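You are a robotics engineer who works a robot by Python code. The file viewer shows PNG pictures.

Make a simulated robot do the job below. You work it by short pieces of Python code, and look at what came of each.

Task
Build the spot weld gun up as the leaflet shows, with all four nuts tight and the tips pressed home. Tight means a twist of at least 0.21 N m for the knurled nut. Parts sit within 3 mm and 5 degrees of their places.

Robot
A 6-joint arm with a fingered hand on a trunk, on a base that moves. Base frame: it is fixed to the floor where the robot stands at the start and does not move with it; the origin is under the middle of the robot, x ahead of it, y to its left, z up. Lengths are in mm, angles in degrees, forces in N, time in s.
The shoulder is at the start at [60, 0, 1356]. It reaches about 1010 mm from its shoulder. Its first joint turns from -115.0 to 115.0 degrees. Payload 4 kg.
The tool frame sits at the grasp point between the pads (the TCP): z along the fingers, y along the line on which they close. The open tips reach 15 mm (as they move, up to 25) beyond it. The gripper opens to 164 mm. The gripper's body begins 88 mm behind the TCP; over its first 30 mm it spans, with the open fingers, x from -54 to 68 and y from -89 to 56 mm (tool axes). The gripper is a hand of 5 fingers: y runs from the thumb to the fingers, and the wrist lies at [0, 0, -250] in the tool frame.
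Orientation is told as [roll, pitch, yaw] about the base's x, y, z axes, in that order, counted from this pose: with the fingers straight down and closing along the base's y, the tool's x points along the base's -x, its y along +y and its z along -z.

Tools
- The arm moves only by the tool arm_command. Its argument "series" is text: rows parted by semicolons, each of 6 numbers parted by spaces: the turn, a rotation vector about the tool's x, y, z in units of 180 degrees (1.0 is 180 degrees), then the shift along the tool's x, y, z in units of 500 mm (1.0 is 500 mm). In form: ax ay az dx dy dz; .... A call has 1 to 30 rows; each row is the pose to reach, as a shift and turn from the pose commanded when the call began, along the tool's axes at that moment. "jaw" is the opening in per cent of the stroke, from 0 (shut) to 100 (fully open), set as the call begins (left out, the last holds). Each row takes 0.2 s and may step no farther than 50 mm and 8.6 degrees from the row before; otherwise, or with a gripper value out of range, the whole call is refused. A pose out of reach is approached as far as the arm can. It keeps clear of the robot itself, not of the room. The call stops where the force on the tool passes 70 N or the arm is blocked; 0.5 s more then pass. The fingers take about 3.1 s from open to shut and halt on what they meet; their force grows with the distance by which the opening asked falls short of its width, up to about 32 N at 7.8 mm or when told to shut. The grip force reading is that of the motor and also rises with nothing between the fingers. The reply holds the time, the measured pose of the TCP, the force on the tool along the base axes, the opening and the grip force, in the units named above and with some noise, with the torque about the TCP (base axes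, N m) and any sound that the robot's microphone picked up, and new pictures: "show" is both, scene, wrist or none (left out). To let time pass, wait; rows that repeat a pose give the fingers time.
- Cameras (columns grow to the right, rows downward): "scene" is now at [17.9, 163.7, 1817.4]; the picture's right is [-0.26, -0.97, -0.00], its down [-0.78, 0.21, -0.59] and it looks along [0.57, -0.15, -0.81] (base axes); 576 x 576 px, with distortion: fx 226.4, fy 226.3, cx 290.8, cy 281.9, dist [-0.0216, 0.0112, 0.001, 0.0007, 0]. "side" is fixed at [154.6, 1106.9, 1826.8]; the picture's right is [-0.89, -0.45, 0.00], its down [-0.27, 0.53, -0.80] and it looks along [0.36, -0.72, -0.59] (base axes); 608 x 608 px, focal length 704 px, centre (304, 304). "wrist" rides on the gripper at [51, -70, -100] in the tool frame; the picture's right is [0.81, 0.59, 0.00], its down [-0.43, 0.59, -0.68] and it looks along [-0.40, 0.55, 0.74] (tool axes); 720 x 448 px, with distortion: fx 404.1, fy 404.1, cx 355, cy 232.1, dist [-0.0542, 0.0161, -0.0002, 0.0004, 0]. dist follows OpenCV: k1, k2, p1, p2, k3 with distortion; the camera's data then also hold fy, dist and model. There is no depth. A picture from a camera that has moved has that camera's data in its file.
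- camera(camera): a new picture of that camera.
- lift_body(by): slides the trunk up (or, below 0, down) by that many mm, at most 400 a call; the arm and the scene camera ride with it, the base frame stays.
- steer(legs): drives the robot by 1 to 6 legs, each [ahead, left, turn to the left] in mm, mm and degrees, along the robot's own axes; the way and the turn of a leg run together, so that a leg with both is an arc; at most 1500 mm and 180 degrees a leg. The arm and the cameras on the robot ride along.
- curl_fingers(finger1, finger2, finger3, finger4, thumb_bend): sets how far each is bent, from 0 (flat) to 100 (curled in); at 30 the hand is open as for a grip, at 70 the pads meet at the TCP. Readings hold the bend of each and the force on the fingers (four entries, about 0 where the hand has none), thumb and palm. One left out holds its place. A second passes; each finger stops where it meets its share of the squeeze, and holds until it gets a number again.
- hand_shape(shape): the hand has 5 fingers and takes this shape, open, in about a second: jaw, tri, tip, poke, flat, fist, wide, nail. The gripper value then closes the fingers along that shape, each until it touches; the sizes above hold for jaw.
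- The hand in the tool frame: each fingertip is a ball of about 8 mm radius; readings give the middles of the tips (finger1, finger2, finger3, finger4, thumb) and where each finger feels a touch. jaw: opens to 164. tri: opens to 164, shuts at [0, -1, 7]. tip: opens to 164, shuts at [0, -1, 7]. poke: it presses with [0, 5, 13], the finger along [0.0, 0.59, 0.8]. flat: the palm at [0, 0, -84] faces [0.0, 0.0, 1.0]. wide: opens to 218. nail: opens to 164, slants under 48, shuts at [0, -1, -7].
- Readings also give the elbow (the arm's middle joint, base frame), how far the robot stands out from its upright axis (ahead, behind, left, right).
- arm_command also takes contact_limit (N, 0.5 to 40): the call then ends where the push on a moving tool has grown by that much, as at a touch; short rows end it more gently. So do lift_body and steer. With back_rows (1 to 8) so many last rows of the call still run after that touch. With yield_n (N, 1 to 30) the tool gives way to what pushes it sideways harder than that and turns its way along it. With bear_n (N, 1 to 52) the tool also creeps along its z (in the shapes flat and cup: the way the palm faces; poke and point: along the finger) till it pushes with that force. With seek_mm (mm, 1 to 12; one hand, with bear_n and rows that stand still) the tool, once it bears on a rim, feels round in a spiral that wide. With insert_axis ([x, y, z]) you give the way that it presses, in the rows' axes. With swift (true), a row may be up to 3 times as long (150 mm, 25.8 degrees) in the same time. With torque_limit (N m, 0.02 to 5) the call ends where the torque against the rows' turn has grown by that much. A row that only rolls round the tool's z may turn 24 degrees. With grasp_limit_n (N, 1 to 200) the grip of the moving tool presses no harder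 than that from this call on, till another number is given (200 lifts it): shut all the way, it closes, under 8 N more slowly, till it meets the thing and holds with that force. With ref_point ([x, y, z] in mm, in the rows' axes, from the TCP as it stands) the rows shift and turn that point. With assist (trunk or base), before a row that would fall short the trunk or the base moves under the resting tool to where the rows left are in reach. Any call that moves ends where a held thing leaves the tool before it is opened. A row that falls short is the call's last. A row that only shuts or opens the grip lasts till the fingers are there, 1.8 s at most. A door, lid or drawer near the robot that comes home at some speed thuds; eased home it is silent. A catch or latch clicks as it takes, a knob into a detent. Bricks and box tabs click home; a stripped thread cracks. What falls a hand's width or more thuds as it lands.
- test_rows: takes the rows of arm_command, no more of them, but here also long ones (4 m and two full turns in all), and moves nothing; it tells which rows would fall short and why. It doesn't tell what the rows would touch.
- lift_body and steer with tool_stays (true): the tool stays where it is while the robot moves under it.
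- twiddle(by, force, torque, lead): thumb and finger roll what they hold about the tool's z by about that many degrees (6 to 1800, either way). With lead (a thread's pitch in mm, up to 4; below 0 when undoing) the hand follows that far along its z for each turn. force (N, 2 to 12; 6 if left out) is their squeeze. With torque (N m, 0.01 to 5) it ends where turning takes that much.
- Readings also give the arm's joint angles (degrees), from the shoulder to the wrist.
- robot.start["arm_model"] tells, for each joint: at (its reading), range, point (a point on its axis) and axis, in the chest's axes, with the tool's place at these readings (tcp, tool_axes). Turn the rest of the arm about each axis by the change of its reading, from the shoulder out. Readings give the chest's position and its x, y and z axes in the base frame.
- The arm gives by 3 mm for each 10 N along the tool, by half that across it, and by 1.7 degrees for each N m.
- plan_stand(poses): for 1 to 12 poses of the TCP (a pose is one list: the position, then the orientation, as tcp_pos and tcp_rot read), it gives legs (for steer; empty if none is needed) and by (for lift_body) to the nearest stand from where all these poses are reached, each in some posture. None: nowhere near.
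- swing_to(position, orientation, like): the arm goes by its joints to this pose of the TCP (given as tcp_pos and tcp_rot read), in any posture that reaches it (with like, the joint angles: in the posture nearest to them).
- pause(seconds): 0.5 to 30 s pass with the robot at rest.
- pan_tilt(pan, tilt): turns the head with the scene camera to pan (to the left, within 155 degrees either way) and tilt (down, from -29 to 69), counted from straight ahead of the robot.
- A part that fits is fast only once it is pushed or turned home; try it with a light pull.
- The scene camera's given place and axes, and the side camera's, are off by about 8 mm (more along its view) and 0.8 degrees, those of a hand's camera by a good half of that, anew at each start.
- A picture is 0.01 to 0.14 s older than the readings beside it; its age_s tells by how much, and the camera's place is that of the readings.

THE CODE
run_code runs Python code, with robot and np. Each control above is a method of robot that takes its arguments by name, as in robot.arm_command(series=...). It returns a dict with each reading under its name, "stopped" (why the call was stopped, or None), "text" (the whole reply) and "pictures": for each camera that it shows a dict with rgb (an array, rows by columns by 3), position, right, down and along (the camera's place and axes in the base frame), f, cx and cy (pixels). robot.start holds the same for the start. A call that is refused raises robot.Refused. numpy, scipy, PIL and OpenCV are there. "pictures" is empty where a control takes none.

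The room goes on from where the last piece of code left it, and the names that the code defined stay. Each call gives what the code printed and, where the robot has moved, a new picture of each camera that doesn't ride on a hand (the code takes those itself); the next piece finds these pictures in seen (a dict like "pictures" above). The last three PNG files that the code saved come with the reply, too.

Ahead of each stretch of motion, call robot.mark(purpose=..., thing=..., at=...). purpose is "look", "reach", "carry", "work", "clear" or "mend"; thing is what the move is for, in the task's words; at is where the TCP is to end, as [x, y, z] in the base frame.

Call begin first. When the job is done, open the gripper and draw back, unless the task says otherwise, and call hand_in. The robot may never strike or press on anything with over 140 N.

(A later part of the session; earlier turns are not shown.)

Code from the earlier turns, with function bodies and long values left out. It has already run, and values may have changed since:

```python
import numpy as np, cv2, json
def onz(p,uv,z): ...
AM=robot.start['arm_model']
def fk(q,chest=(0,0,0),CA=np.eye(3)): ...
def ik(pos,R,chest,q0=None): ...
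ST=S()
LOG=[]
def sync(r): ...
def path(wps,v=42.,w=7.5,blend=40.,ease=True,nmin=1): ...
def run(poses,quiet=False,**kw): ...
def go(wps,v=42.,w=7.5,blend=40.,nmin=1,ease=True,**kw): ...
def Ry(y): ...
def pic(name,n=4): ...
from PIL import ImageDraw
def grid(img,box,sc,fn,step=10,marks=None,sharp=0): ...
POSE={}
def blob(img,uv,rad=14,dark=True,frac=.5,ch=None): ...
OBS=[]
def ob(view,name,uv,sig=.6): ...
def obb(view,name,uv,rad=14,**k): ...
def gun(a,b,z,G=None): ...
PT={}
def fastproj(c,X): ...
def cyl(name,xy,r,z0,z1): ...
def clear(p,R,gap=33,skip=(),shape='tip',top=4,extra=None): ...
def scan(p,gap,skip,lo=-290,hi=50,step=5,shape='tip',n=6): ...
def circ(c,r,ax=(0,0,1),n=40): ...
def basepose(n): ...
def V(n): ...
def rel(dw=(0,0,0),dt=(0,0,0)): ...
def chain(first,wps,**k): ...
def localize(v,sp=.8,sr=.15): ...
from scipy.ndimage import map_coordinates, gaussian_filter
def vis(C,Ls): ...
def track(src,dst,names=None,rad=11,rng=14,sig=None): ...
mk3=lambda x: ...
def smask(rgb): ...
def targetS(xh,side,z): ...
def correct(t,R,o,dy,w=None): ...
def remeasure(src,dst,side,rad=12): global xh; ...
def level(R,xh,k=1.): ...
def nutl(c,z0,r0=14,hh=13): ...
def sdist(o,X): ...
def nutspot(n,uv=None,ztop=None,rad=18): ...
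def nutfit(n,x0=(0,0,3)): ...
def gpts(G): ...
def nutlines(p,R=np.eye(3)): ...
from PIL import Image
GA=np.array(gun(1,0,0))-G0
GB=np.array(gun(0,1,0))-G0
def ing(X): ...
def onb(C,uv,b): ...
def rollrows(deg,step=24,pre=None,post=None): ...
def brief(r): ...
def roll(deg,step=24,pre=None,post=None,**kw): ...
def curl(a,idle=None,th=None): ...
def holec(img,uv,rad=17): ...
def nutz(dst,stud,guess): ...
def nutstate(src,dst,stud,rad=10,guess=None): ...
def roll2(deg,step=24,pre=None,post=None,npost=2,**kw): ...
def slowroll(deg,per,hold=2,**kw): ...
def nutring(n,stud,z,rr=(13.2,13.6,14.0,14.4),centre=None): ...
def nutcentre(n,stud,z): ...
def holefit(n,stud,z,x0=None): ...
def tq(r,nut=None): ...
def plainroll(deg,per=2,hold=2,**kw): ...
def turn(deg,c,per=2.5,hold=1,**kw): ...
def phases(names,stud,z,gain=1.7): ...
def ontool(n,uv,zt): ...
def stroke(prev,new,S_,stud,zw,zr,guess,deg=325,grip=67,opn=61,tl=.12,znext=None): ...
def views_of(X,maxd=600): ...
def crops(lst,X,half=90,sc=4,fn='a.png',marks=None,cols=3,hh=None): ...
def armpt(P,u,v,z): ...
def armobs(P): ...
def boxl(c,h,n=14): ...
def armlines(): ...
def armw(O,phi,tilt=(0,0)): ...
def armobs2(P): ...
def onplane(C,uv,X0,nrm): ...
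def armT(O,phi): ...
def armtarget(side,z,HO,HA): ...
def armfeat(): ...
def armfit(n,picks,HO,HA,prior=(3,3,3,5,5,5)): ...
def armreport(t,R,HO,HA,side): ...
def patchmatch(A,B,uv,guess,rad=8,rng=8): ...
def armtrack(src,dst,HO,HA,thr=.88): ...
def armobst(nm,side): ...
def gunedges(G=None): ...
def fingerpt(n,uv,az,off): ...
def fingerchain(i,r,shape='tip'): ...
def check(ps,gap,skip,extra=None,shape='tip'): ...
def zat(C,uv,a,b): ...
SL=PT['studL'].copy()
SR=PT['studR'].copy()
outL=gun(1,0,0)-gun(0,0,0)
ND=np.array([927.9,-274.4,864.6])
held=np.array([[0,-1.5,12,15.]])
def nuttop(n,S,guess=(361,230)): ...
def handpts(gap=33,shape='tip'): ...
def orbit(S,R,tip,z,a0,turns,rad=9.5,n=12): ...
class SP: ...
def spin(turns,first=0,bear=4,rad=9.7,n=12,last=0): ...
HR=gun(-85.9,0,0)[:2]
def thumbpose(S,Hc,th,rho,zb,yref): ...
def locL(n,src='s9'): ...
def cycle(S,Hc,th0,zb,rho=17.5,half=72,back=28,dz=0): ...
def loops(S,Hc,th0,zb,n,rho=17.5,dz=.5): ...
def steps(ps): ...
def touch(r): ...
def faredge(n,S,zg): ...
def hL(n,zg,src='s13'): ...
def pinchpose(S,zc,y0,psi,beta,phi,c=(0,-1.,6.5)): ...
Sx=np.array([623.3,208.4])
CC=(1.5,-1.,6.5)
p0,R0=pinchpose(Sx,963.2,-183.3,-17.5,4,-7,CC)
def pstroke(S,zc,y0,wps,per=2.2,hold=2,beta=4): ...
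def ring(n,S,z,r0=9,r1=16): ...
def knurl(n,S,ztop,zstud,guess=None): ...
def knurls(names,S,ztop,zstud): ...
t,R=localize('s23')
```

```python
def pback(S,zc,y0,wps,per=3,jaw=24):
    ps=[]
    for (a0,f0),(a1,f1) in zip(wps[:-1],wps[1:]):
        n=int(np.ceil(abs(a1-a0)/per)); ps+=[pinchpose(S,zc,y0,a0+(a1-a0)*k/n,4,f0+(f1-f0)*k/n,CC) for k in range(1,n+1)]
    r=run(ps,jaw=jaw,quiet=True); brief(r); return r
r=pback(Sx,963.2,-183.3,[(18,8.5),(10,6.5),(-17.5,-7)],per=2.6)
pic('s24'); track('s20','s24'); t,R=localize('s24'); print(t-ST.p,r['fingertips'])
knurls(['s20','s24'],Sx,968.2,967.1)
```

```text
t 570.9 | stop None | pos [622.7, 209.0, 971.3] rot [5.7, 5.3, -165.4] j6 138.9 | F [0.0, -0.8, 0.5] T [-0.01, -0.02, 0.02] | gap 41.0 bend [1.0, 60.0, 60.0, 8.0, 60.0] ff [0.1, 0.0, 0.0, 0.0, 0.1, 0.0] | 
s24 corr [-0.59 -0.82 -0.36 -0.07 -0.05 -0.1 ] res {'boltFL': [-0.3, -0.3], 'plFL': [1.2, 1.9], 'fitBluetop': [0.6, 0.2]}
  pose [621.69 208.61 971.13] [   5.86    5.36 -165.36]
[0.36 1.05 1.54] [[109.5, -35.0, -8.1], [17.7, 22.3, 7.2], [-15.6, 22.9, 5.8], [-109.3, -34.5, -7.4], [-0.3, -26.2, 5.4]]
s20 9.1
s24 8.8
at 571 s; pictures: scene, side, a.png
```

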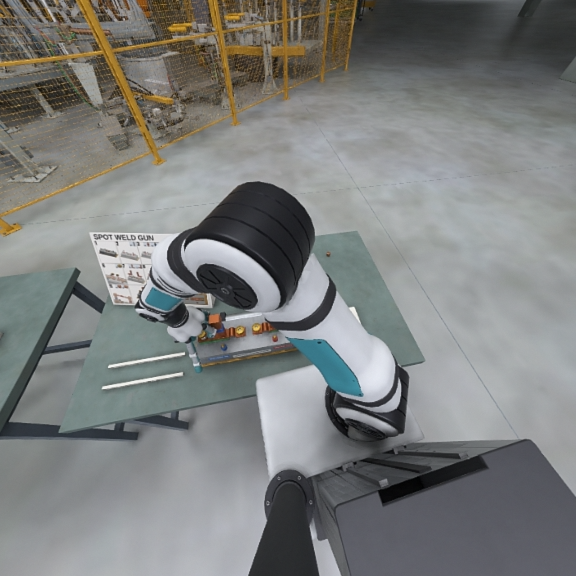

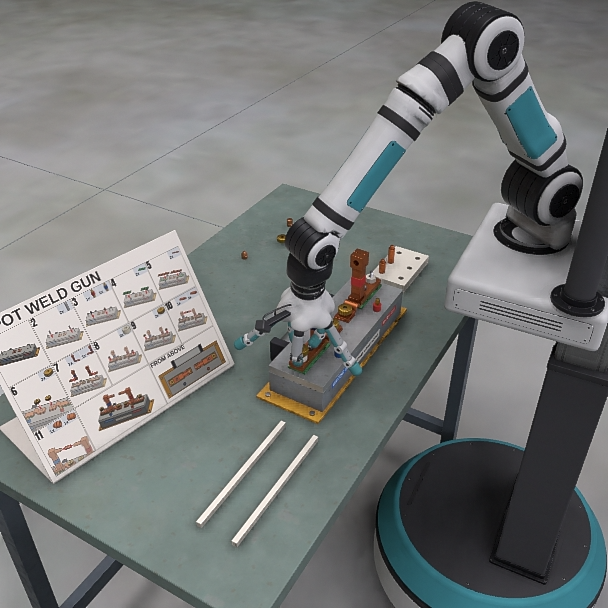

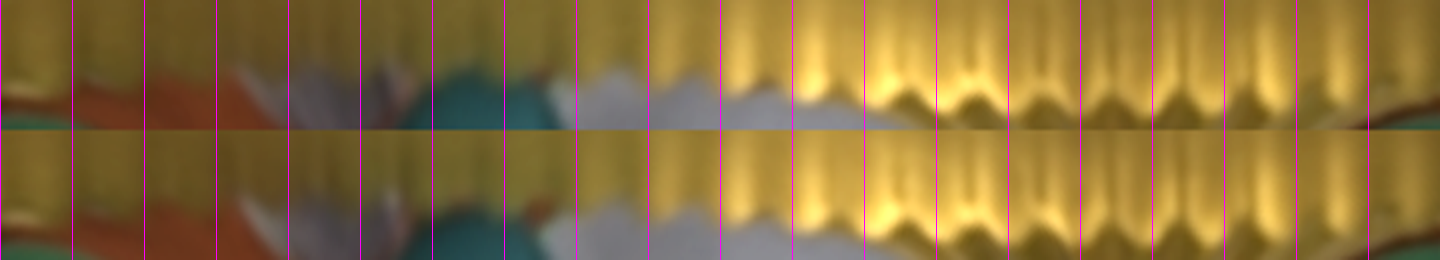

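```python
ST.p=ST.p+np.array([0,.4,1.3])
r=run([(p0,R0)]*5,jaw=0,grasp_limit_n=200,quiet=True); brief(r); print(tq(r),touch(r))
r=pstroke(Sx,963.2,-183.3,[(-17.5,-7),(-6,-7),(3,-1),(11,5)])
pic('s25'); track('s22','s25'); t,R=localize('s25'); print(clear(t,R,22,('studL','bushL'),top=2))
knurls(['s22','s25'],Sx,968.2,967.1)
```

```text
t 572.4 | stop None | pos [622.2, 207.8, 968.6] rot [5.7, 5.3, -165.4] j6 138.9 | F [0.27, -0.29, 0.34] T [0.02, -0.02, 0.0] | gap 21.8 bend [10.0, 64.0, 66.0, 8.0, 64.0] ff [0.1, 11.8, 9.5, 0.0, 17.3, 0.0] | 
0.00048099999999997206 [-, [8.9, 11.1, 5.6], [-7.0, 10.4, 5.8], -, [0.7, -14.1, 7.3]]
t 575.9 | stop None | pos [621.5, 209.1, 968.5] rot [4.5, -4.0, 166.2] j6 151.6 | F [-4.55, 0.79, -0.07] T [0.02, -0.06, 0.29] | gap 22.3 bend [27.0, 65.0, 67.0, 21.0, 64.0] ff [0.1, 20.6, 15.6, 0.0, 36.1, 0.0] | 
   torque on nut 0.292 [[11.5, 15.4, 5.7], [-8.0, 13.7, 5.7]] [0.4, -17.7, 5.6] [-, [9.3, 10.8, 6.7], [-6.2, 9.9, 4.1], -, [0.5, -14.9, 6.3]]
lost fitBluetop 0.82
s25 corr [-0.1  -0.35  0.18 -0.02 -0.02  0.  ] res {'boltFL': [-0.0, 0.0], 'studL2': [0.0, -0.0]}
  pose [620.96 208.5  968.58] [  4.55  -3.95 166.16]
[(1.4, 'aLhead', 'f2'), (4.6, 'aLpost', 'f2')]
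s22 4.2
s25 9.8
at 576 s; pictures: scene, side, a.png
```

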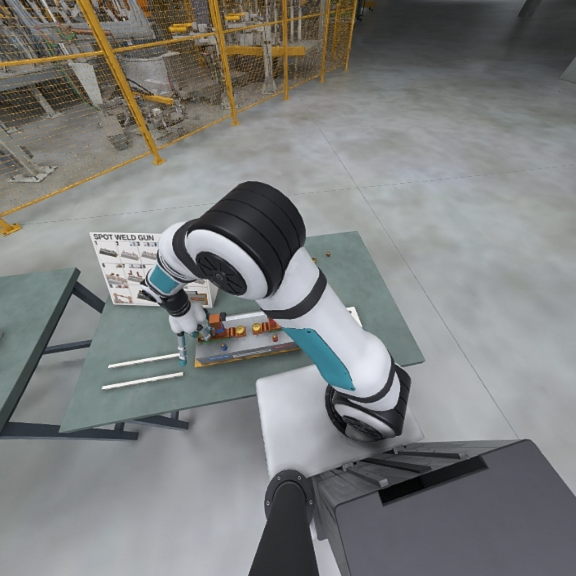

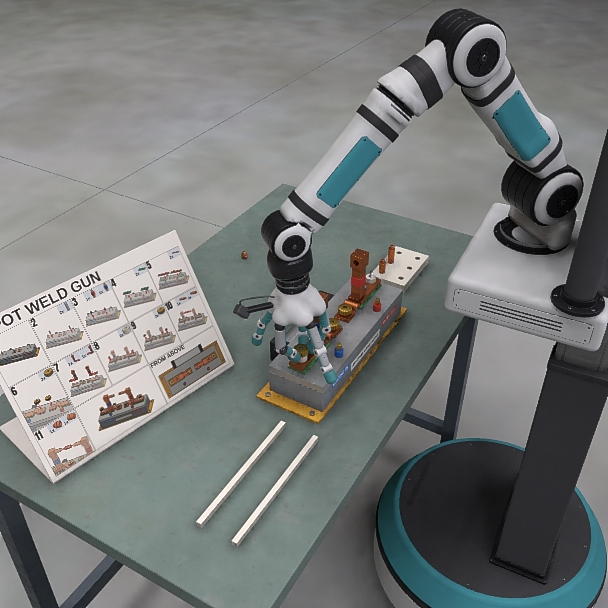

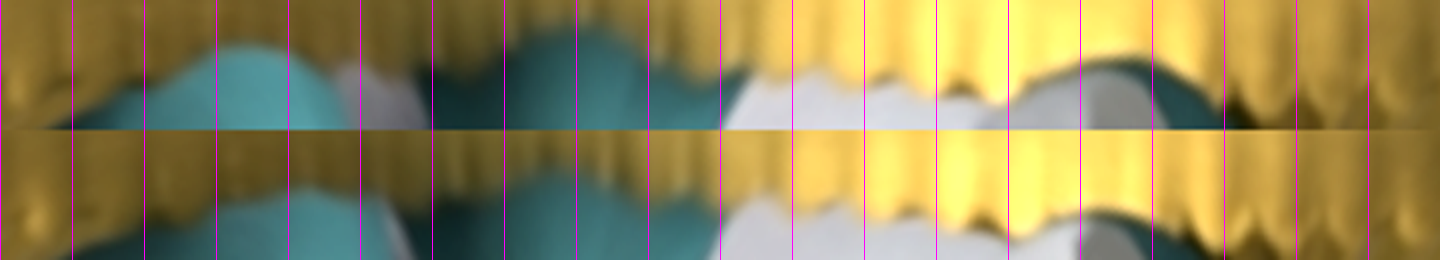

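```python
rr=robot.camera(camera='wrist'); print(rr.keys()); print(rr['text'][:500])
ims=[]
for n in['s21','s22','s23','s24','s25']:
    im=grid(V(n)['rgb'],(290,180,420,290),3.6,None,step=20); ImageDraw.Draw(im).text((5,im.height-14),n,fill=(255,0,0)); ims.append(im)
W=Image.new('RGB',(ims[0].width*3,ims[0].height*2))
for i,im in enumerate(ims): W.paste(im,(im.width*(i%3),im.height*(i//3)))
W.save('a.png')
```

```text
dict_keys(['stopped', 'text', 'taken', 'pictures'])
taken
at 576 s; pictures: a.png
```

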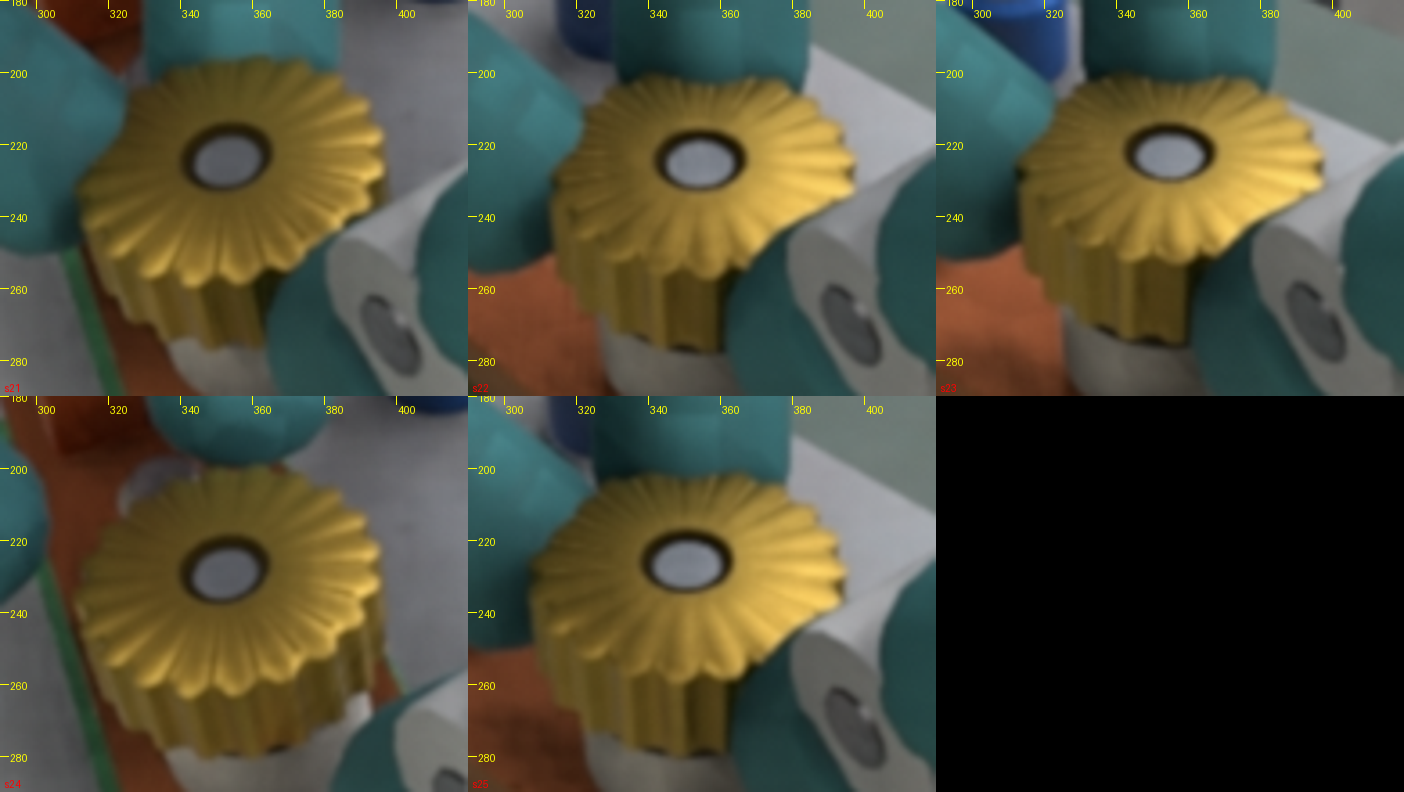

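```python
ST.p=ST.p+np.array([-.7,0,0])
r=pstroke(Sx,963.2,-183.3,[(11,5),(15,8.5)],per=1.4)
pic('s26'); track('s25','s26'); t,R=localize('s26'); print(clear(t,R,22,('studL','bushL'),top=2))
knurls(['s22','s23','s25','s26'],Sx,968.2,967.1)
```

```text
t 577.0 | stop None | pos [621.9, 209.1, 968.8] rot [5.8, -7.3, 162.1] j6 151.8 | F [-5.75, 0.59, -0.12] T [0.08, -0.08, 0.32] | gap 22.0 bend [27.0, 65.0, 66.0, 21.0, 64.0] ff [0.0, 20.1, 16.5, 0.1, 36.5, 0.0] | 
   torque on nut 0.323 [[11.5, 15.4, 5.7], [-8.9, 12.7, 5.7]] [0.4, -17.7, 5.6] [-, [8.8, 11.0, 5.9], [-6.5, 10.1, 5.2], -, [2.1, -13.9, 6.1]]
s26 corr [ 0.29 -0.71 -0.18 -0.08 -0.06  0.  ] res {'boltFL': [-0.1, 0.0], 'studL2': [0.0, -0.0]}
  pose [621.43 208.5  968.87] [  5.77  -7.19 162.12]
[(1.3, 'aLhead', 'f2'), (3.2, 'aLpost', 'f2')]
s22 4.2
s23 12.5
s25 9.8
s26 13.9
at 577 s; pictures: scene, side, a.png
```

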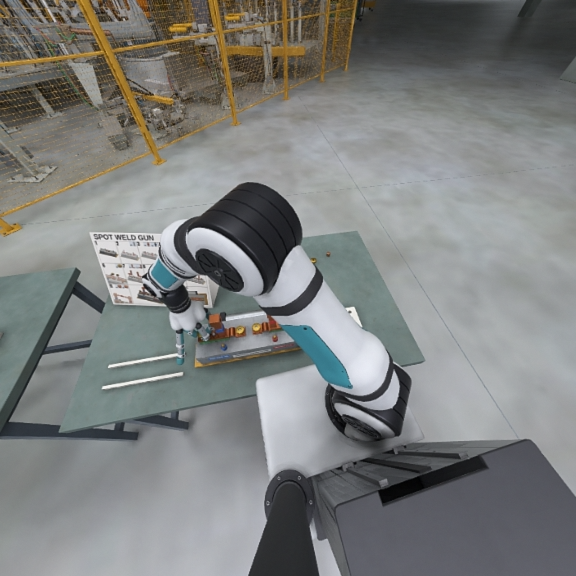

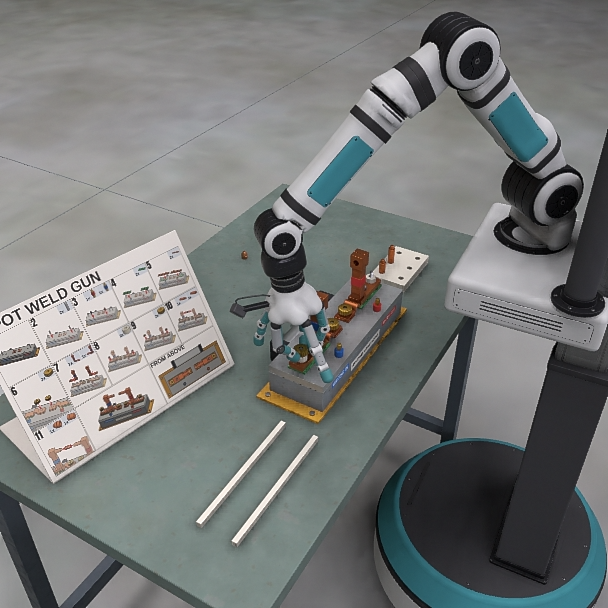

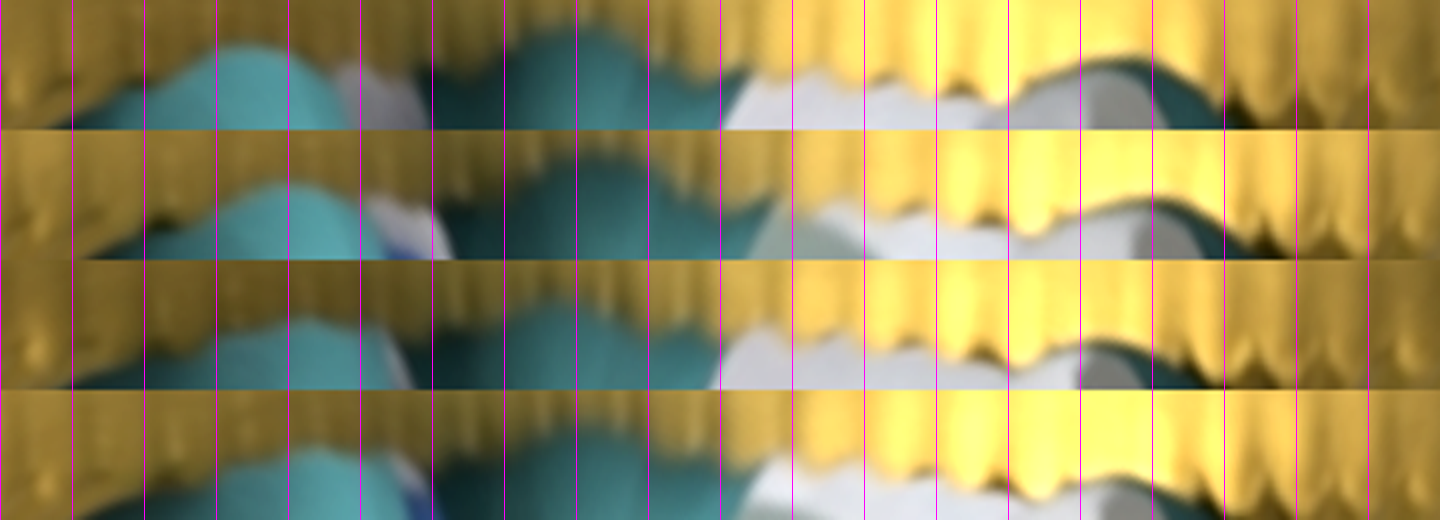

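```python
robot.mark(purpose='clear',thing='third knurled nut',at=[624,230,1000])
ps=[pinchpose(Sx,963.2,-183.3,a,4,f,CC) for a,f in[(14,8),(12.5,7.5),(11,7),(9,6),(7,5)]]
r=run(ps,jaw=25,quiet=True); brief(r)
assert r['finger_gap']>33
cyl('nutoL',Sx,14.5,954,968.3)
scan([927.9,-274.4,868.8],41,('table','nutD'),lo=-200,hi=40)
pA=(np.r_[Sx,992]+outL*8,Ry(-184))
ps=path([pA],v=10,w=4); print(check(ps,41,('studL','bushL')))
r=run(ps,quiet=True); brief(r)
pic('s27'); track('r8','s27'); localize('s27'); knurls(['s24','s27'],Sx,968.2,967.1)
Image.fromarray(V('s27')['rgb']).save('b.png')
```

```text
t 579.7 | stop None | pos [624.3, 210.3, 968.5] rot [4.2, -4.5, 169.6] j6 147.7 | F [0.0, -0.6, 0.1] T [-0.03, -0.01, -0.02] | gap 43.0 bend [9.0, 60.0, 60.0, 4.0, 60.0] ff [0.0, 0.0, 0.0, 0.0, 0.0, 0.0] | 
    -165 [(41.0, 'tip2', 'f2'), (50.7, 'tip1', 'f1')]
    -95 [(39.7, 'tip2', 'f3'), (55.9, 'tip1', 'f1')]
    -15 [(39.6, 'tip2', 'th'), (65.2, 'tip1', 'f3')]
    40 [(35.7, 'tip2', 'th'), (65.3, 'tip1', 'f3')]
4 rows [(2.5, 'nutoL', 'f2', 1), (6.7, 'aLhead', 'f2', 0), (7.4, 'dowL', 'f2', 0), (7.9, 'aLpost', 'f2', 0)] | ik True min [-50.  26.   0. 107.   0.  44. 144.] max [-49.  30.   0. 110.   2.  48. 147.]
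(2.5, True)
t 580.9 | stop None | pos [625.0, 218.5, 990.7] rot [0.0, 0.0, 176.1] j6 144.5 | F [-0.1, 0.0, 0.0] T [0.0, 0.01, -0.01] | gap 42.8 bend [0.0, 60.0, 60.0, 0.0, 60.0] ff [0.0, 0.1, 0.0, 0.0, 0.0, 0.1] | 
s27 corr [ 0.48 -0.83 -0.05 -0.06 -0.03  0.01] res {'boltFL': [-0.1, 0.0], 'plFL': [0.3, -0.2]}
  pose [625.14 217.08 990.76] [  0.02   0.04 176.11]
s24 8.8
s27 12.2
at 581 s; pictures: scene, side, a.png, b.png
```

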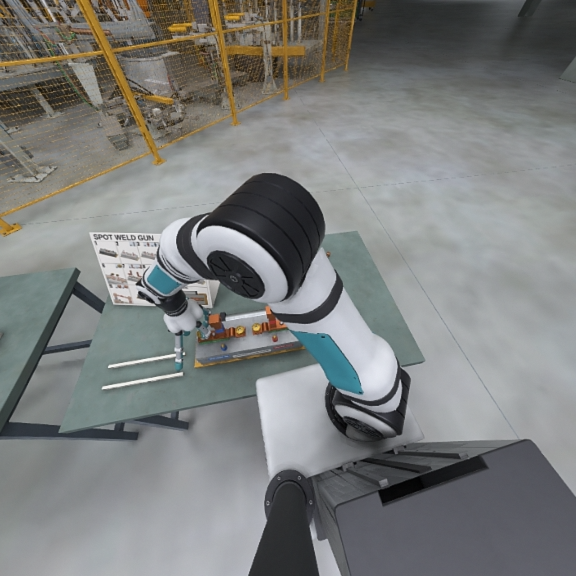

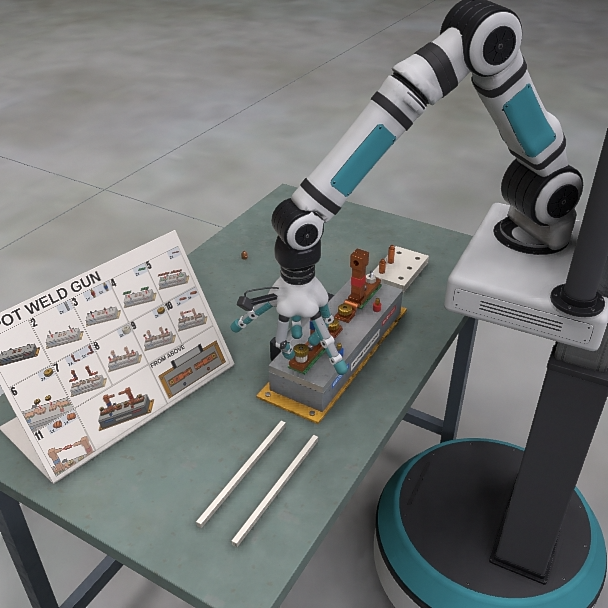

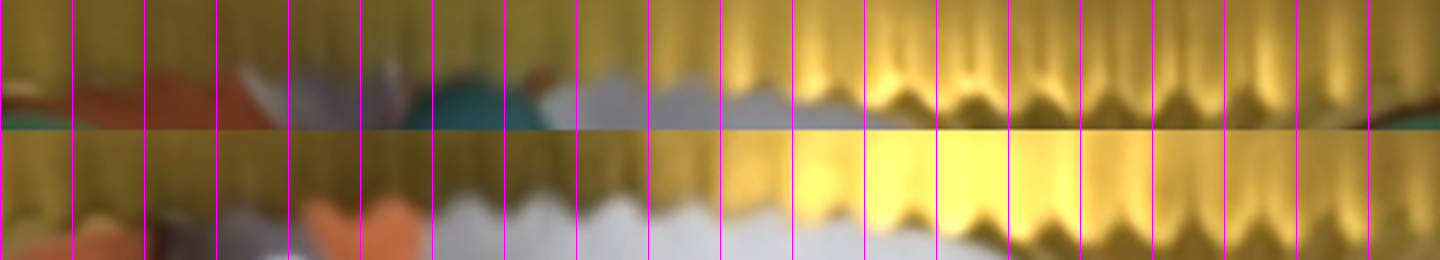

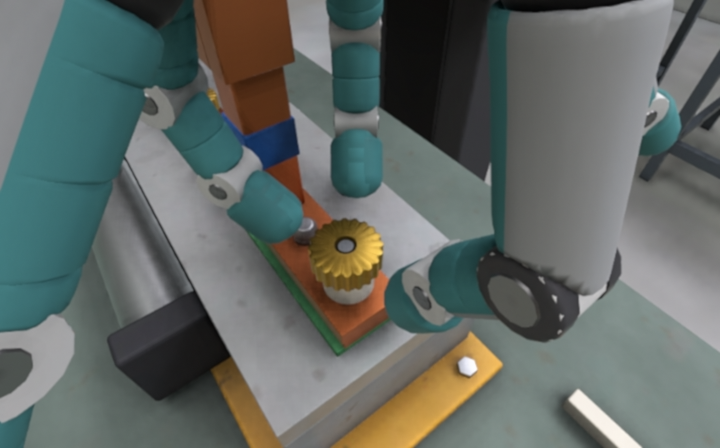

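```python
hov=np.r_[ND[:2],899.]
ps=path([(np.r_[SL[:2],1095]+outL*30,ST.R),([745,60,1105],Ry(-165)),(np.r_[ND[:2],965]+[-15,25,0],Ry(-97)),(hov,Ry(-95))],blend=50,v=42)
c,ok=check(ps,41,('table',)); assert c>4 and ok
robot.mark(purpose='reach',thing='fourth knurled nut',at=[927.9,-274.4,868.8])
r=run(ps,quiet=True); brief(r)
pic('t1'); C=V('t1'); u=fastproj(C,ND)[0]; print(u)
c,s=blob(C['rgb'],u,rad=15,ch=(0,1,0)); X=onz(C,c,864.6); t,R=basepose('t1'); print(c,s,X,R.T@(X-t))
grid(C['rgb'],(200,100,560,350),3,'a.png',step=20,marks=vis(C,[circ(X,14.5),circ(X,4.3)]))
```

```text
20 rows [(12.0, 'aLhead', 'f2', 0), (13.5, 'nutoL', 'f2', 0), (17.8, 'aLpost', 'f2', 0), (18.8, 'studL', 'f2', 0), (22.3, 'nutD', 'f3', 19)] | ik True min [-51.  15.   0.  79.   0.  47.  -5.] max [ 10.  53.   0. 109.   0.  58. 145.]
t 586.0 | stop None | pos [929.8, -274.2, 893.8] rot [0.1, 0.2, -95.1] j6 -4.7 | F [-0.6, -0.5, 0.1] T [0.0, 0.0, 0.02] | gap 42.8 bend [0.0, 60.0, 60.0, 0.0, 60.0] ff [0.0, 0.1, 0.1, 0.0, 0.0, 0.0] | 
[359.7  274.75]
[361.08 274.62] (17.631755828857422, 20.925460815429688) [ 927.59 -274.83  864.6 ] [-0.17 -2.05 29.23]
at 586 s; pictures: scene, side, a.png
```

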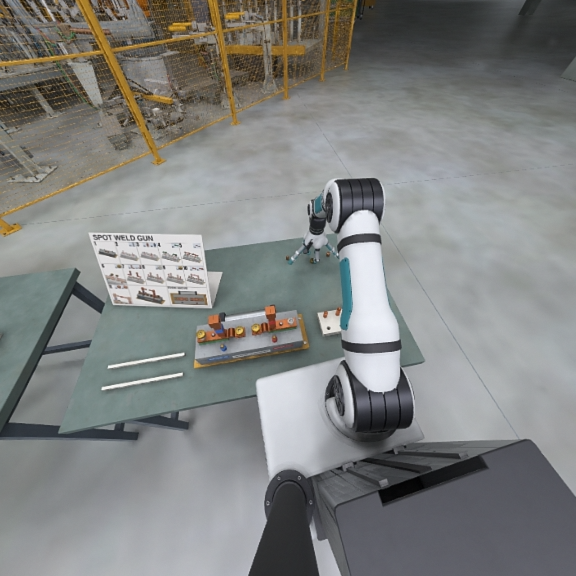

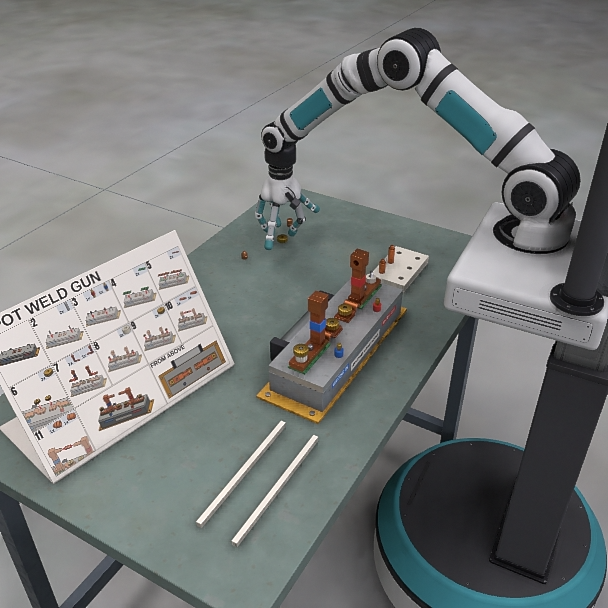

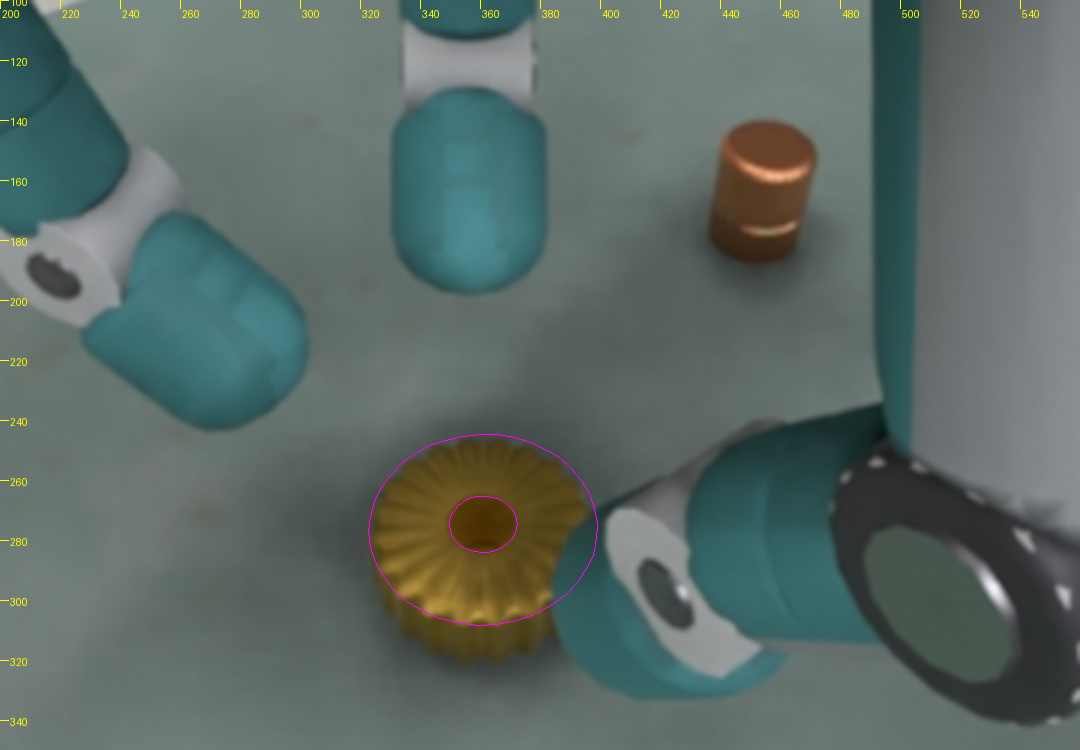

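```python
d=X-t
p1=rel(dw=(d[0],d[1],-16)); p2=rel(dw=(d[0],d[1],d[2]+4.0))
r=go([(p1,ST.R),(p2,ST.R)],v=10,blend=8,contact_limit=5,quiet=True); brief(r); print(r['chest position'])
pic('t2'); C=V('t2'); u=fastproj(C,X)[0]; c,s=blob(C['rgb'],u,rad=18,ch=(0,1,0)); X2=onz(C,c,864.6); t,R=basepose('t2'); print(c,s,X2,R.T@(X2-t))
grid(C['rgb'],(230,90,500,330),3,'a.png',step=20,marks=vis(C,[circ(X2,14.5),circ(X2,4.3)]))
```

```text
t 587.6 | stop None | pos [926.9, -273.1, 869.5] rot [0.1, 0.2, -95.1] j6 -4.6 | F [-0.2, -0.5, 0.2] T [0.01, -0.02, 0.01] | gap 42.8 bend [0.0, 60.0, 60.0, 0.0, 60.0] ff [0.0, 0.0, 0.1, 0.1, 0.0, 0.0] | 
[247.9, -172.2, 1206.1]
[358.82 226.48] (18.348495483398438, 23.308331807454426) [ 927.49 -275.21  864.6 ] [-1.8   1.01  5.3 ]
at 588 s; pictures: scene, side, a.png
```

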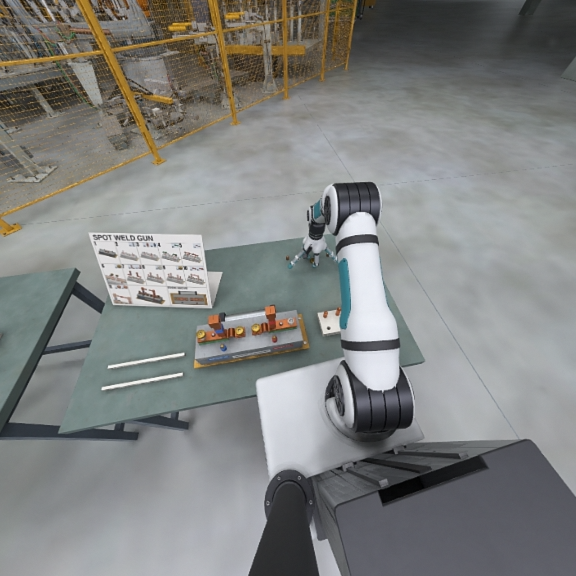

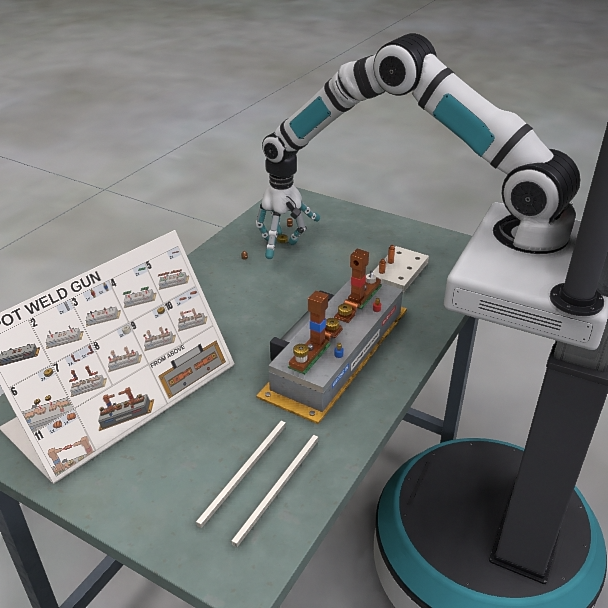

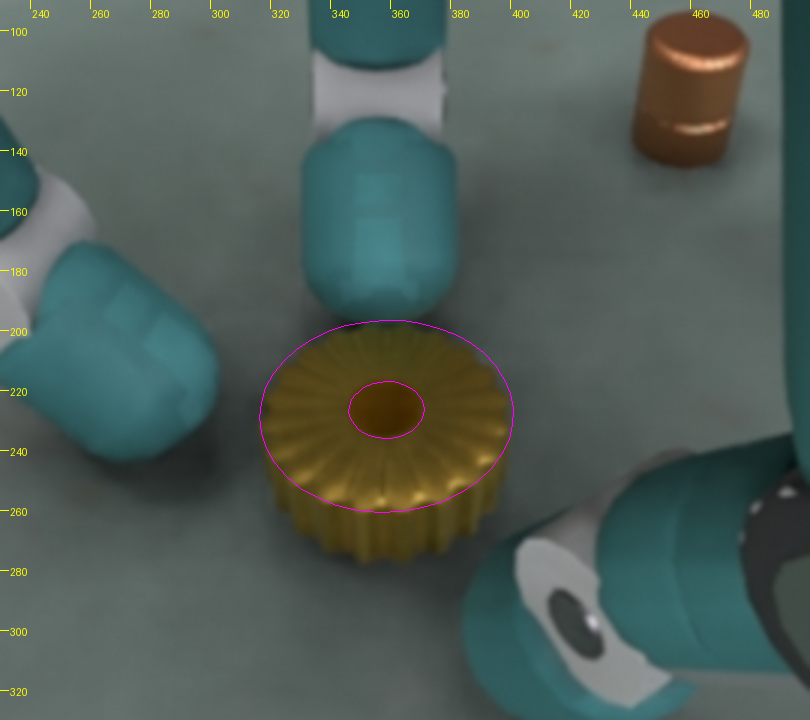

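```python
print(ST.p-t); ST.p=t.copy()
p=rel(dt=(-1.6,1.0,1.2))
r=run([(p,ST.R)]*5,jaw=0,grasp_limit_n=12,quiet=True); brief(r); print(r['gripper_force'],r['fingertips'])
pic('t3'); C=V('t3'); c,s=blob(C['rgb'],(358,229),rad=18,ch=(0,1,0)); X3=onz(C,c,864.6); t,R=basepose('t3'); H3=R.T@(X3-t); print(c,s,X3,H3,t-ST.p)
assert r['gripper_force']>5 and np.hypot(*H3[:2])<3.5
outR=-outL; Rr=Ry(-3.3); Rs=Ry(2.0)
pre=np.r_[SR[:2],990.]-Rs@np.r_[H3[:2],0]
lift=[(ST.p,ST.R)]*1+path([(rel(dw=(0,0,12)),ST.R)],v=6,ease=False)
ps=chain(lift,[(rel(dw=(-30,0,85)),Ry(-88)),([680,-215,1005],Ry(-10)),(np.r_[SR[:2],1002]+outR*45,Ry(-2.5))],blend=50,v=36)
ps=chain(ps,[(pre+[0,0,5]+outR*6,Ry(0)),(pre,Rs)],v=12,blend=8,ease=True)
c,ok=check(ps[4:],24,('table','nutD','studR'),extra=held)
```

```text
[-0.77 -0.94  3.86]
t 589.1 | stop None | pos [928.1, -274.0, 869.6] rot [0.1, 0.2, -95.1] j6 -4.7 | F [0.31, 0.08, 0.18] T [-0.01, 0.01, 0.0] | gap 22.7 bend [10.0, 65.0, 64.0, 9.0, 65.0] ff [0.0, 4.6, 4.4, 0.1, 7.5, 0.0] | 
7.9 [[108.8, -34.9, -5.7], [11.2, 14.3, 6.6], [-11.9, 17.2, 6.1], [-108.4, -35.0, -7.9], [0.0, -16.6, 5.8]]
[359.47 228.12] (18.09756596883138, 23.4865239461263) [ 928.02 -274.74  864.6 ] [-1.47  0.17  5.16] [0.47 1.74 1.06]
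21 rows [(1.7, 'aRhead', 'f3', 20), (6.6, 'aRpost', 'f3', 20), (11.0, 'bushR', 'held', 20), (22.5, 'aRfoot', 'held', 20), (45.9, 'tip2', 'f3', 0)] | ik True min [-15.  -1.   0.  85.   0.  33. -86.] max [ 10.  47.   0. 146.   0.  48.  -9.]
at 589 s; pictures: scene, side
```

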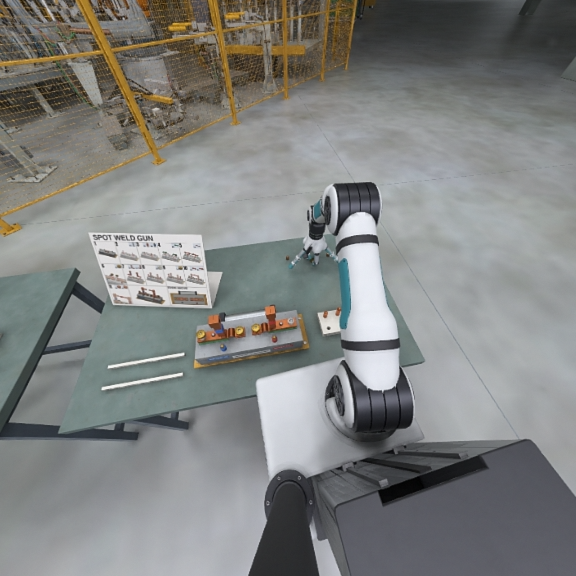

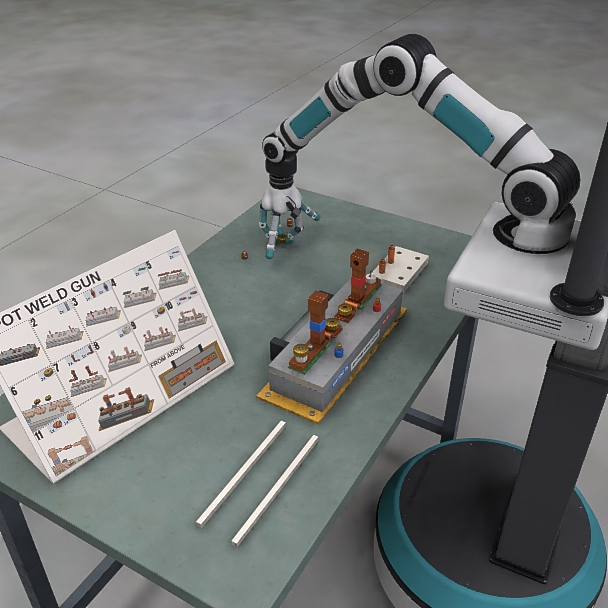

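```python
ch=np.array(ST.r['chest position']); print(ch,AM['range'])
TB=np.array([0,-26.6,7.])
test=cycle(SR[:2],HR,266.7,966)+[pinchpose(SR,963.2,-3.3,a,4,f,CC) for a,f in[(-17.5,-7),(0,0),(18,8.5)]]
for dz in(0,80,130,180):
    q=np.array([-10.7,1.7,0,144.6,0,33.7,-75.5]);Q=[]
    for p,R in test: q,ok=ik(p,R,ch+[0,0,dz],q); Q.append(q)
    Q=np.array(Q); print(dz,Q.min(0).round(),Q.max(0).round())
```

```text
[ 247.9 -172.2 1206. ] [[-112.0, 112.0], [-18.0, 155.0], [0.0, 0.0], [2.0, 147.0], [-164.0, 164.0], [-81.0, 81.0], [-172.0, 172.0]]
0 [ -19.    2.    0.  140.    0.   18. -101.] [-11.  10.   0. 151.   9.  36. -50.]
80 [ -19.   20.    0.  139.    0.    2. -107.] [-11.  24.   0. 150.  38.  24. -50.]
130 [ -19.   31.    0.  136.  -11.   -7. -113.] [-11.  34.   0. 147.  34.  17. -44.]
180 [ -19.   41.    0.  133. -179.  -14.  -83.] [-11.  43.   0. 143.  17.   3. 109.]
at 589 s; pictures: none, as the robot has not moved
```

```python
hT=np.array([np.cos(np.radians(18)),np.sin(np.radians(18)),0]); zT=np.array([0,0,1.])
GPT=np.array([-4.6,-1.5,7.])
def uT(al): return np.sin(np.radians(al))*hT-np.cos(np.radians(al))*zT
def leanR(al,u,w):
    "tool axes so that the part's axis lies along u and the wrist stands off it toward w"
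    u=np.array(u,float);u/=np.linalg.norm(u); w=np.array(w,float); w=w-u*(w@u); w/=np.linalg.norm(w)
    a=uT(al); b=-zT-a*(-zT@a); b/=np.linalg.norm(b)
    return np.c_[u,w,np.cross(u,w)]@np.c_[a,b,np.cross(a,b)].T
def leanpose(G,al,u,w,g=None):
    R=leanR(al,u,w); return np.array(G,float)-R@(GPT if g is None else g),R
def azv(a): return np.array([np.cos(np.radians(a)),np.sin(np.radians(a)),0])
def rollv(rho): return np.array([0,0,1.])*np.cos(np.radians(rho))+GB*np.sin(np.radians(rho))
def iks(p,R,ch):
    best=None
    for j4,j6 in[(0,-120),(0,0),(0,120),(60,0),(-60,0),(90,-100),(-90,100),(90,100),(-90,-100)]:
        az=-np.degrees(np.arctan2(p[1]-ch[1],p[0]-ch[0]-60))
        q,ok=ik(p,R,ch,np.array([az,25,0,110,j4,40,j6]))
        q[6]=(q[6]+180)%360-180; q[4]=(q[4]+180)%360-180
        m=min(min(q[i]-AM['range'][i][0],AM['range'][i][1]-q[i]) for i in(0,1,3,4,5,6))
        if np.linalg.norm(fk(q,ch)[0]-p)<1 and q[5]>0 and(best is None or m>best[0]): best=(m,q)
    return best
for dx in(0,-70):
    c2=ch+[dx,0,0]; print('dx',dx)
    q=np.array([-10.7,1.7,0,144.6,0,33.7,-75.5]);Q=[]
    for p,R in test: q,ok=ik(p,R,c2,q); Q.append(q)
    Q=np.array(Q); print(' nut',Q.min(0).round(),Q.max(0).round())
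    for nm,G,u in[('L',gun(35,0,110),-GA),('R',gun(-25,0,110),GA)]:
        for rho in(-40,0,40):
            b=iks(*leanpose(G,48,u,rollv(rho)),c2); print(' ins',nm,rho,None if b is None else (round(b[0]),b[1].round()))
    for nm,G in[('shS',[632,-232,888]),('tip2',[952,-360,864]),('tip1',[977,-162,863])]:
        for a in(0,60,90,135,180,225,270,300):
            b=iks(*leanpose(G,48,[0,0,1],azv(a)),c2)
            if b is not None and b[0]>0: print(' pick',nm,a,round(b[0]),b[1].round())
```

```text
dx 0
 nut [ -19.    2.    0.  140.    0.   18. -101.] [-11.  10.   0. 151.   9.  36. -50.]
 ins L -40 (-14, array([-29.,   3.,   0., 161., 151.,  41.,  29.]))
 ins L 0 (3, array([-17.,   6.,   0., 144.,  75.,  41., 118.]))
 ins L 40 (11, array([-11.,  26.,   0., 124.,  55.,  70., 154.]))
 ins R -40 (7, array([-63.,  27.,   0., 122., -47.,  74.,  96.]))
 ins R 0 (3, array([-50.,  28.,   0., 111., -24.,  78.,  48.]))
 ins R 40 (-18, array([-41.,  42.,   0.,  94.,  -9.,  99.,  13.]))
 pick shS 0 6 [   7.   50.    0.  103.   -5.   75. -111.]
 pick shS 60 20 [ -14.   43.    0.  119.  -38.   61. -123.]
 pick shS 90 14 [ -21.   39.    0.  133.  -62.   52. -118.]
 pick shS 225 2 [  45.   36.    0.  145.   91.   48. -109.]
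 pick shS 270 23 [ 37.  42.   0. 123.  44.  58. -94.]
 pick shS 300 13 [ 28.  46.   0. 111.  25.  68. -95.]
 pick tip2 90 12 [   0.   67.    0.   70.  -58.   61. -160.]
 pick tip2 135 33 [   6.   53.    0.  101. -117.   31. -139.]
 pick tip2 180 22 [ 22.  51.   0. 105. 142.  28. -89.]
 pick tip2 225 30 [ 32.  62.   0.  81.  69.  51. -58.]
 pick tip1 90 5 [ -16.   77.    0.   50.  -47.   76. -160.]
 pick tip1 135 21 [ -15.   57.    0.   93.  -88.   40. -151.]
 pick tip1 225 42 [ 13.  56.   0.  94.  91.  39. -66.]
 pick tip1 270 6 [ 15.  75.   0.  53.  48.  75. -56.]
dx -70
 nut [ -16.   10.    0.  128.    0.   21. -102.] [ -9.  18.   0. 140.   8.  40. -53.]
 ins L -40 (-4, array([-21.,  10.,   0., 151., 140.,  40.,  35.]))
 ins L 0 (15, array([-14.,  15.,   0., 132.,  69.,  43., 122.]))
 ins L 40 (7, array([-10.,  33.,   0., 110.,  52.,  74., 158.]))
 ins R -40 (8, array([-56.,  30.,   0., 116., -52.,  73.,  91.]))
 ins R 0 (1, array([-45.,  34.,   0., 101., -27.,  80.,  43.]))
 ins R 40 (-23, array([-36.,  50.,   0.,  80., -12., 104.,   9.]))
 pick shS 60 14 [ -12.   48.    0.  106.  -37.   67. -128.]
 pick shS 90 25 [ -18.   42.    0.  122.  -60.   54. -127.]
 pick shS 135 2 [ -15.   36.    0.  145. -120.   48. -107.]
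 pick shS 225 10 [  36.   38.    0.  137.   93.   47. -100.]
 pick shS 270 19 [ 32.  46.   0. 112.  46.  62. -87.]
 pick shS 300 7 [ 25.  52.   0.  98.  27.  74. -90.]
 pick tip2 135 16 [   5.   60.    0.   86. -101.   29. -156.]
 pick tip2 180 29 [ 20.  57.   0.  92. 135.  21. -79.]
 pick tip2 225 29 [ 29.  70.   0.  63.  64.  52. -46.]
 pick tip1 135 6 [ -13.   64.    0.   76.  -79.   40. -166.]
 pick tip1 225 42 [ 11.  64.   0.  77.  80.  39. -51.]
at 589 s; pictures: none, as the robot has not moved
```

```python
for dx,dy in[(-70,0),(-70,70),(-70,140),(-90,200),(-50,100)]:
    c2=ch+[dx,dy,0]; s='%d %d:'%(dx,dy)
    q=np.array([-10.7,1.7,0,144.6,0,33.7,-75.5]);Q=[]
    for p,R in test: q,ok=ik(p,R,c2,q); Q.append(q)
    Q=np.array(Q); s+=' nut elbow %.0f j5 %.0f'%(Q[:,3].max(),Q[:,5].min())
    for nm,G,u in[('L',gun(35,0,110),-GA),('R',gun(-25,0,110),GA)]:
        s+=' | '+nm
        for rho in(-25,0,20):
            b=iks(*leanpose(G,48,u,rollv(rho)),c2); s+=' %s'%(None if b is None else round(b[0]))
    for nm,G in[('shS',[632,-232,888]),('shL',[629,-283,900]),('tip2',[952,-360,864]),('tip1',[977,-162,863])]:
        s+=' | '+nm
        for a in(0,60,90,135,180,225,270):
            b=iks(*leanpose(G,48,[0,0,1],azv(a)),c2)
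            if b is not None and b[0]>3: s+=' %d:%d'%(a,round(b[0]))
    print(s)
```

```text
-70 0: nut elbow 140 j5 21 | L 2 15 22 | R 8 1 -10 | shS 60:14 90:25 225:10 270:19 | shL 60:16 90:22 225:15 270:15 | tip2 135:16 180:29 225:29 | tip1 135:6 225:42
-70 70: nut elbow 141 j5 21 | L 0 13 19 | R 14 6 -5 | shS 60:17 90:23 225:18 270:14 | shL 60:18 90:21 225:23 270:9 | tip2 135:15 180:47 225:22 | tip1 135:8 225:38
-70 140: nut elbow 139 j5 23 | L 0 13 14 | R 17 11 0 | shS 60:19 90:22 180:5 225:27 270:8 | shL 60:21 90:21 135:3 180:9 225:25 | tip2 135:11 180:58 225:8 | tip1 135:9 180:18 225:32
-90 200: nut elbow 133 j5 26 | L 6 19 10 | R 14 15 3 | shS 60:20 90:26 135:6 180:14 225:25 | shL 60:21 90:27 180:19 225:21 | tip2 180:55 | tip1 180:39 225:26
-50 100: nut elbow 144 j5 21 | L -4 9 18 | R 16 9 -1 | shS 60:20 90:19 225:19 270:12 | shL 60:21 90:17 225:25 270:7 | tip2 135:20 180:51 225:20 | tip1 135:14 180:5 225:36
at 589 s; pictures: none, as the robot has not moved
```

```python
robot.mark(purpose='carry',thing='fourth knurled nut',at=[605.7,-90.4,979])
ps=chain(lift,[(rel(dw=(-20,0,80)),Ry(-85))],v=30)
r=run(ps,quiet=True); brief(r)
r=robot.steer(legs=[[-70,70,0]]); LOG.append(r); sync(r); brief(r); print(r['robot x, y, heading'],r['chest position'],r['gripper_force'])
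pic('t4')
pre=np.r_[SR[:2],990.]-Rs@np.r_[H3[:2],0]
ps=path([([690,-205,1005],Ry(-12)),(np.r_[SR[:2],1002]+outR*45,Ry(-2.5))],blend=50,v=36)
ps=chain(ps,[(pre+[0,0,5]+outR*6,Ry(0)),(pre,Rs)],v=12,blend=8,ease=True)
c,ok=check(ps,24,('table','nutD','studR'),extra=held)
Image.fromarray(V('t4')['rgb']).save('a.png')
```

```text
t 591.0 | stop None | pos [908.1, -274.2, 949.4] rot [0.0, 0.1, -84.9] j6 -14.9 | F [-0.9, 0.3, -0.7] T [-0.02, 0.06, 0.0] | gap 22.9 bend [27.0, 65.0, 64.0, 27.0, 65.0] ff [0.1, 4.9, 4.2, 0.0, 7.2, 0.0] | 
t 592.6 | stop None | pos [839.4, -201.4, 949.0] rot [0.1, 0.1, -84.8] j6 -14.8 | F [0.1, 0.1, -0.4] T [-0.01, 0.04, 0.03] | gap 22.9 bend [27.0, 65.0, 64.0, 27.0, 65.0] ff [0.0, 4.9, 4.2, 0.1, 7.2, 0.1] | 
[174.7, -103.8, 0.4] [178.8, -102.8, 1205.5] 9.3
19 rows [(1.7, 'aRhead', 'f3', 18), (6.6, 'aRpost', 'f3', 18), (11.0, 'bushR', 'held', 18), (22.5, 'aRfoot', 'held', 18), (47.4, 'strapR', 'held', 14)] | ik True min [ -2.   8.   0.  87.   0.  36. -93.] max [ 13.  43.   0. 134.   0.  49. -19.]
at 593 s; pictures: scene, side, a.png
```

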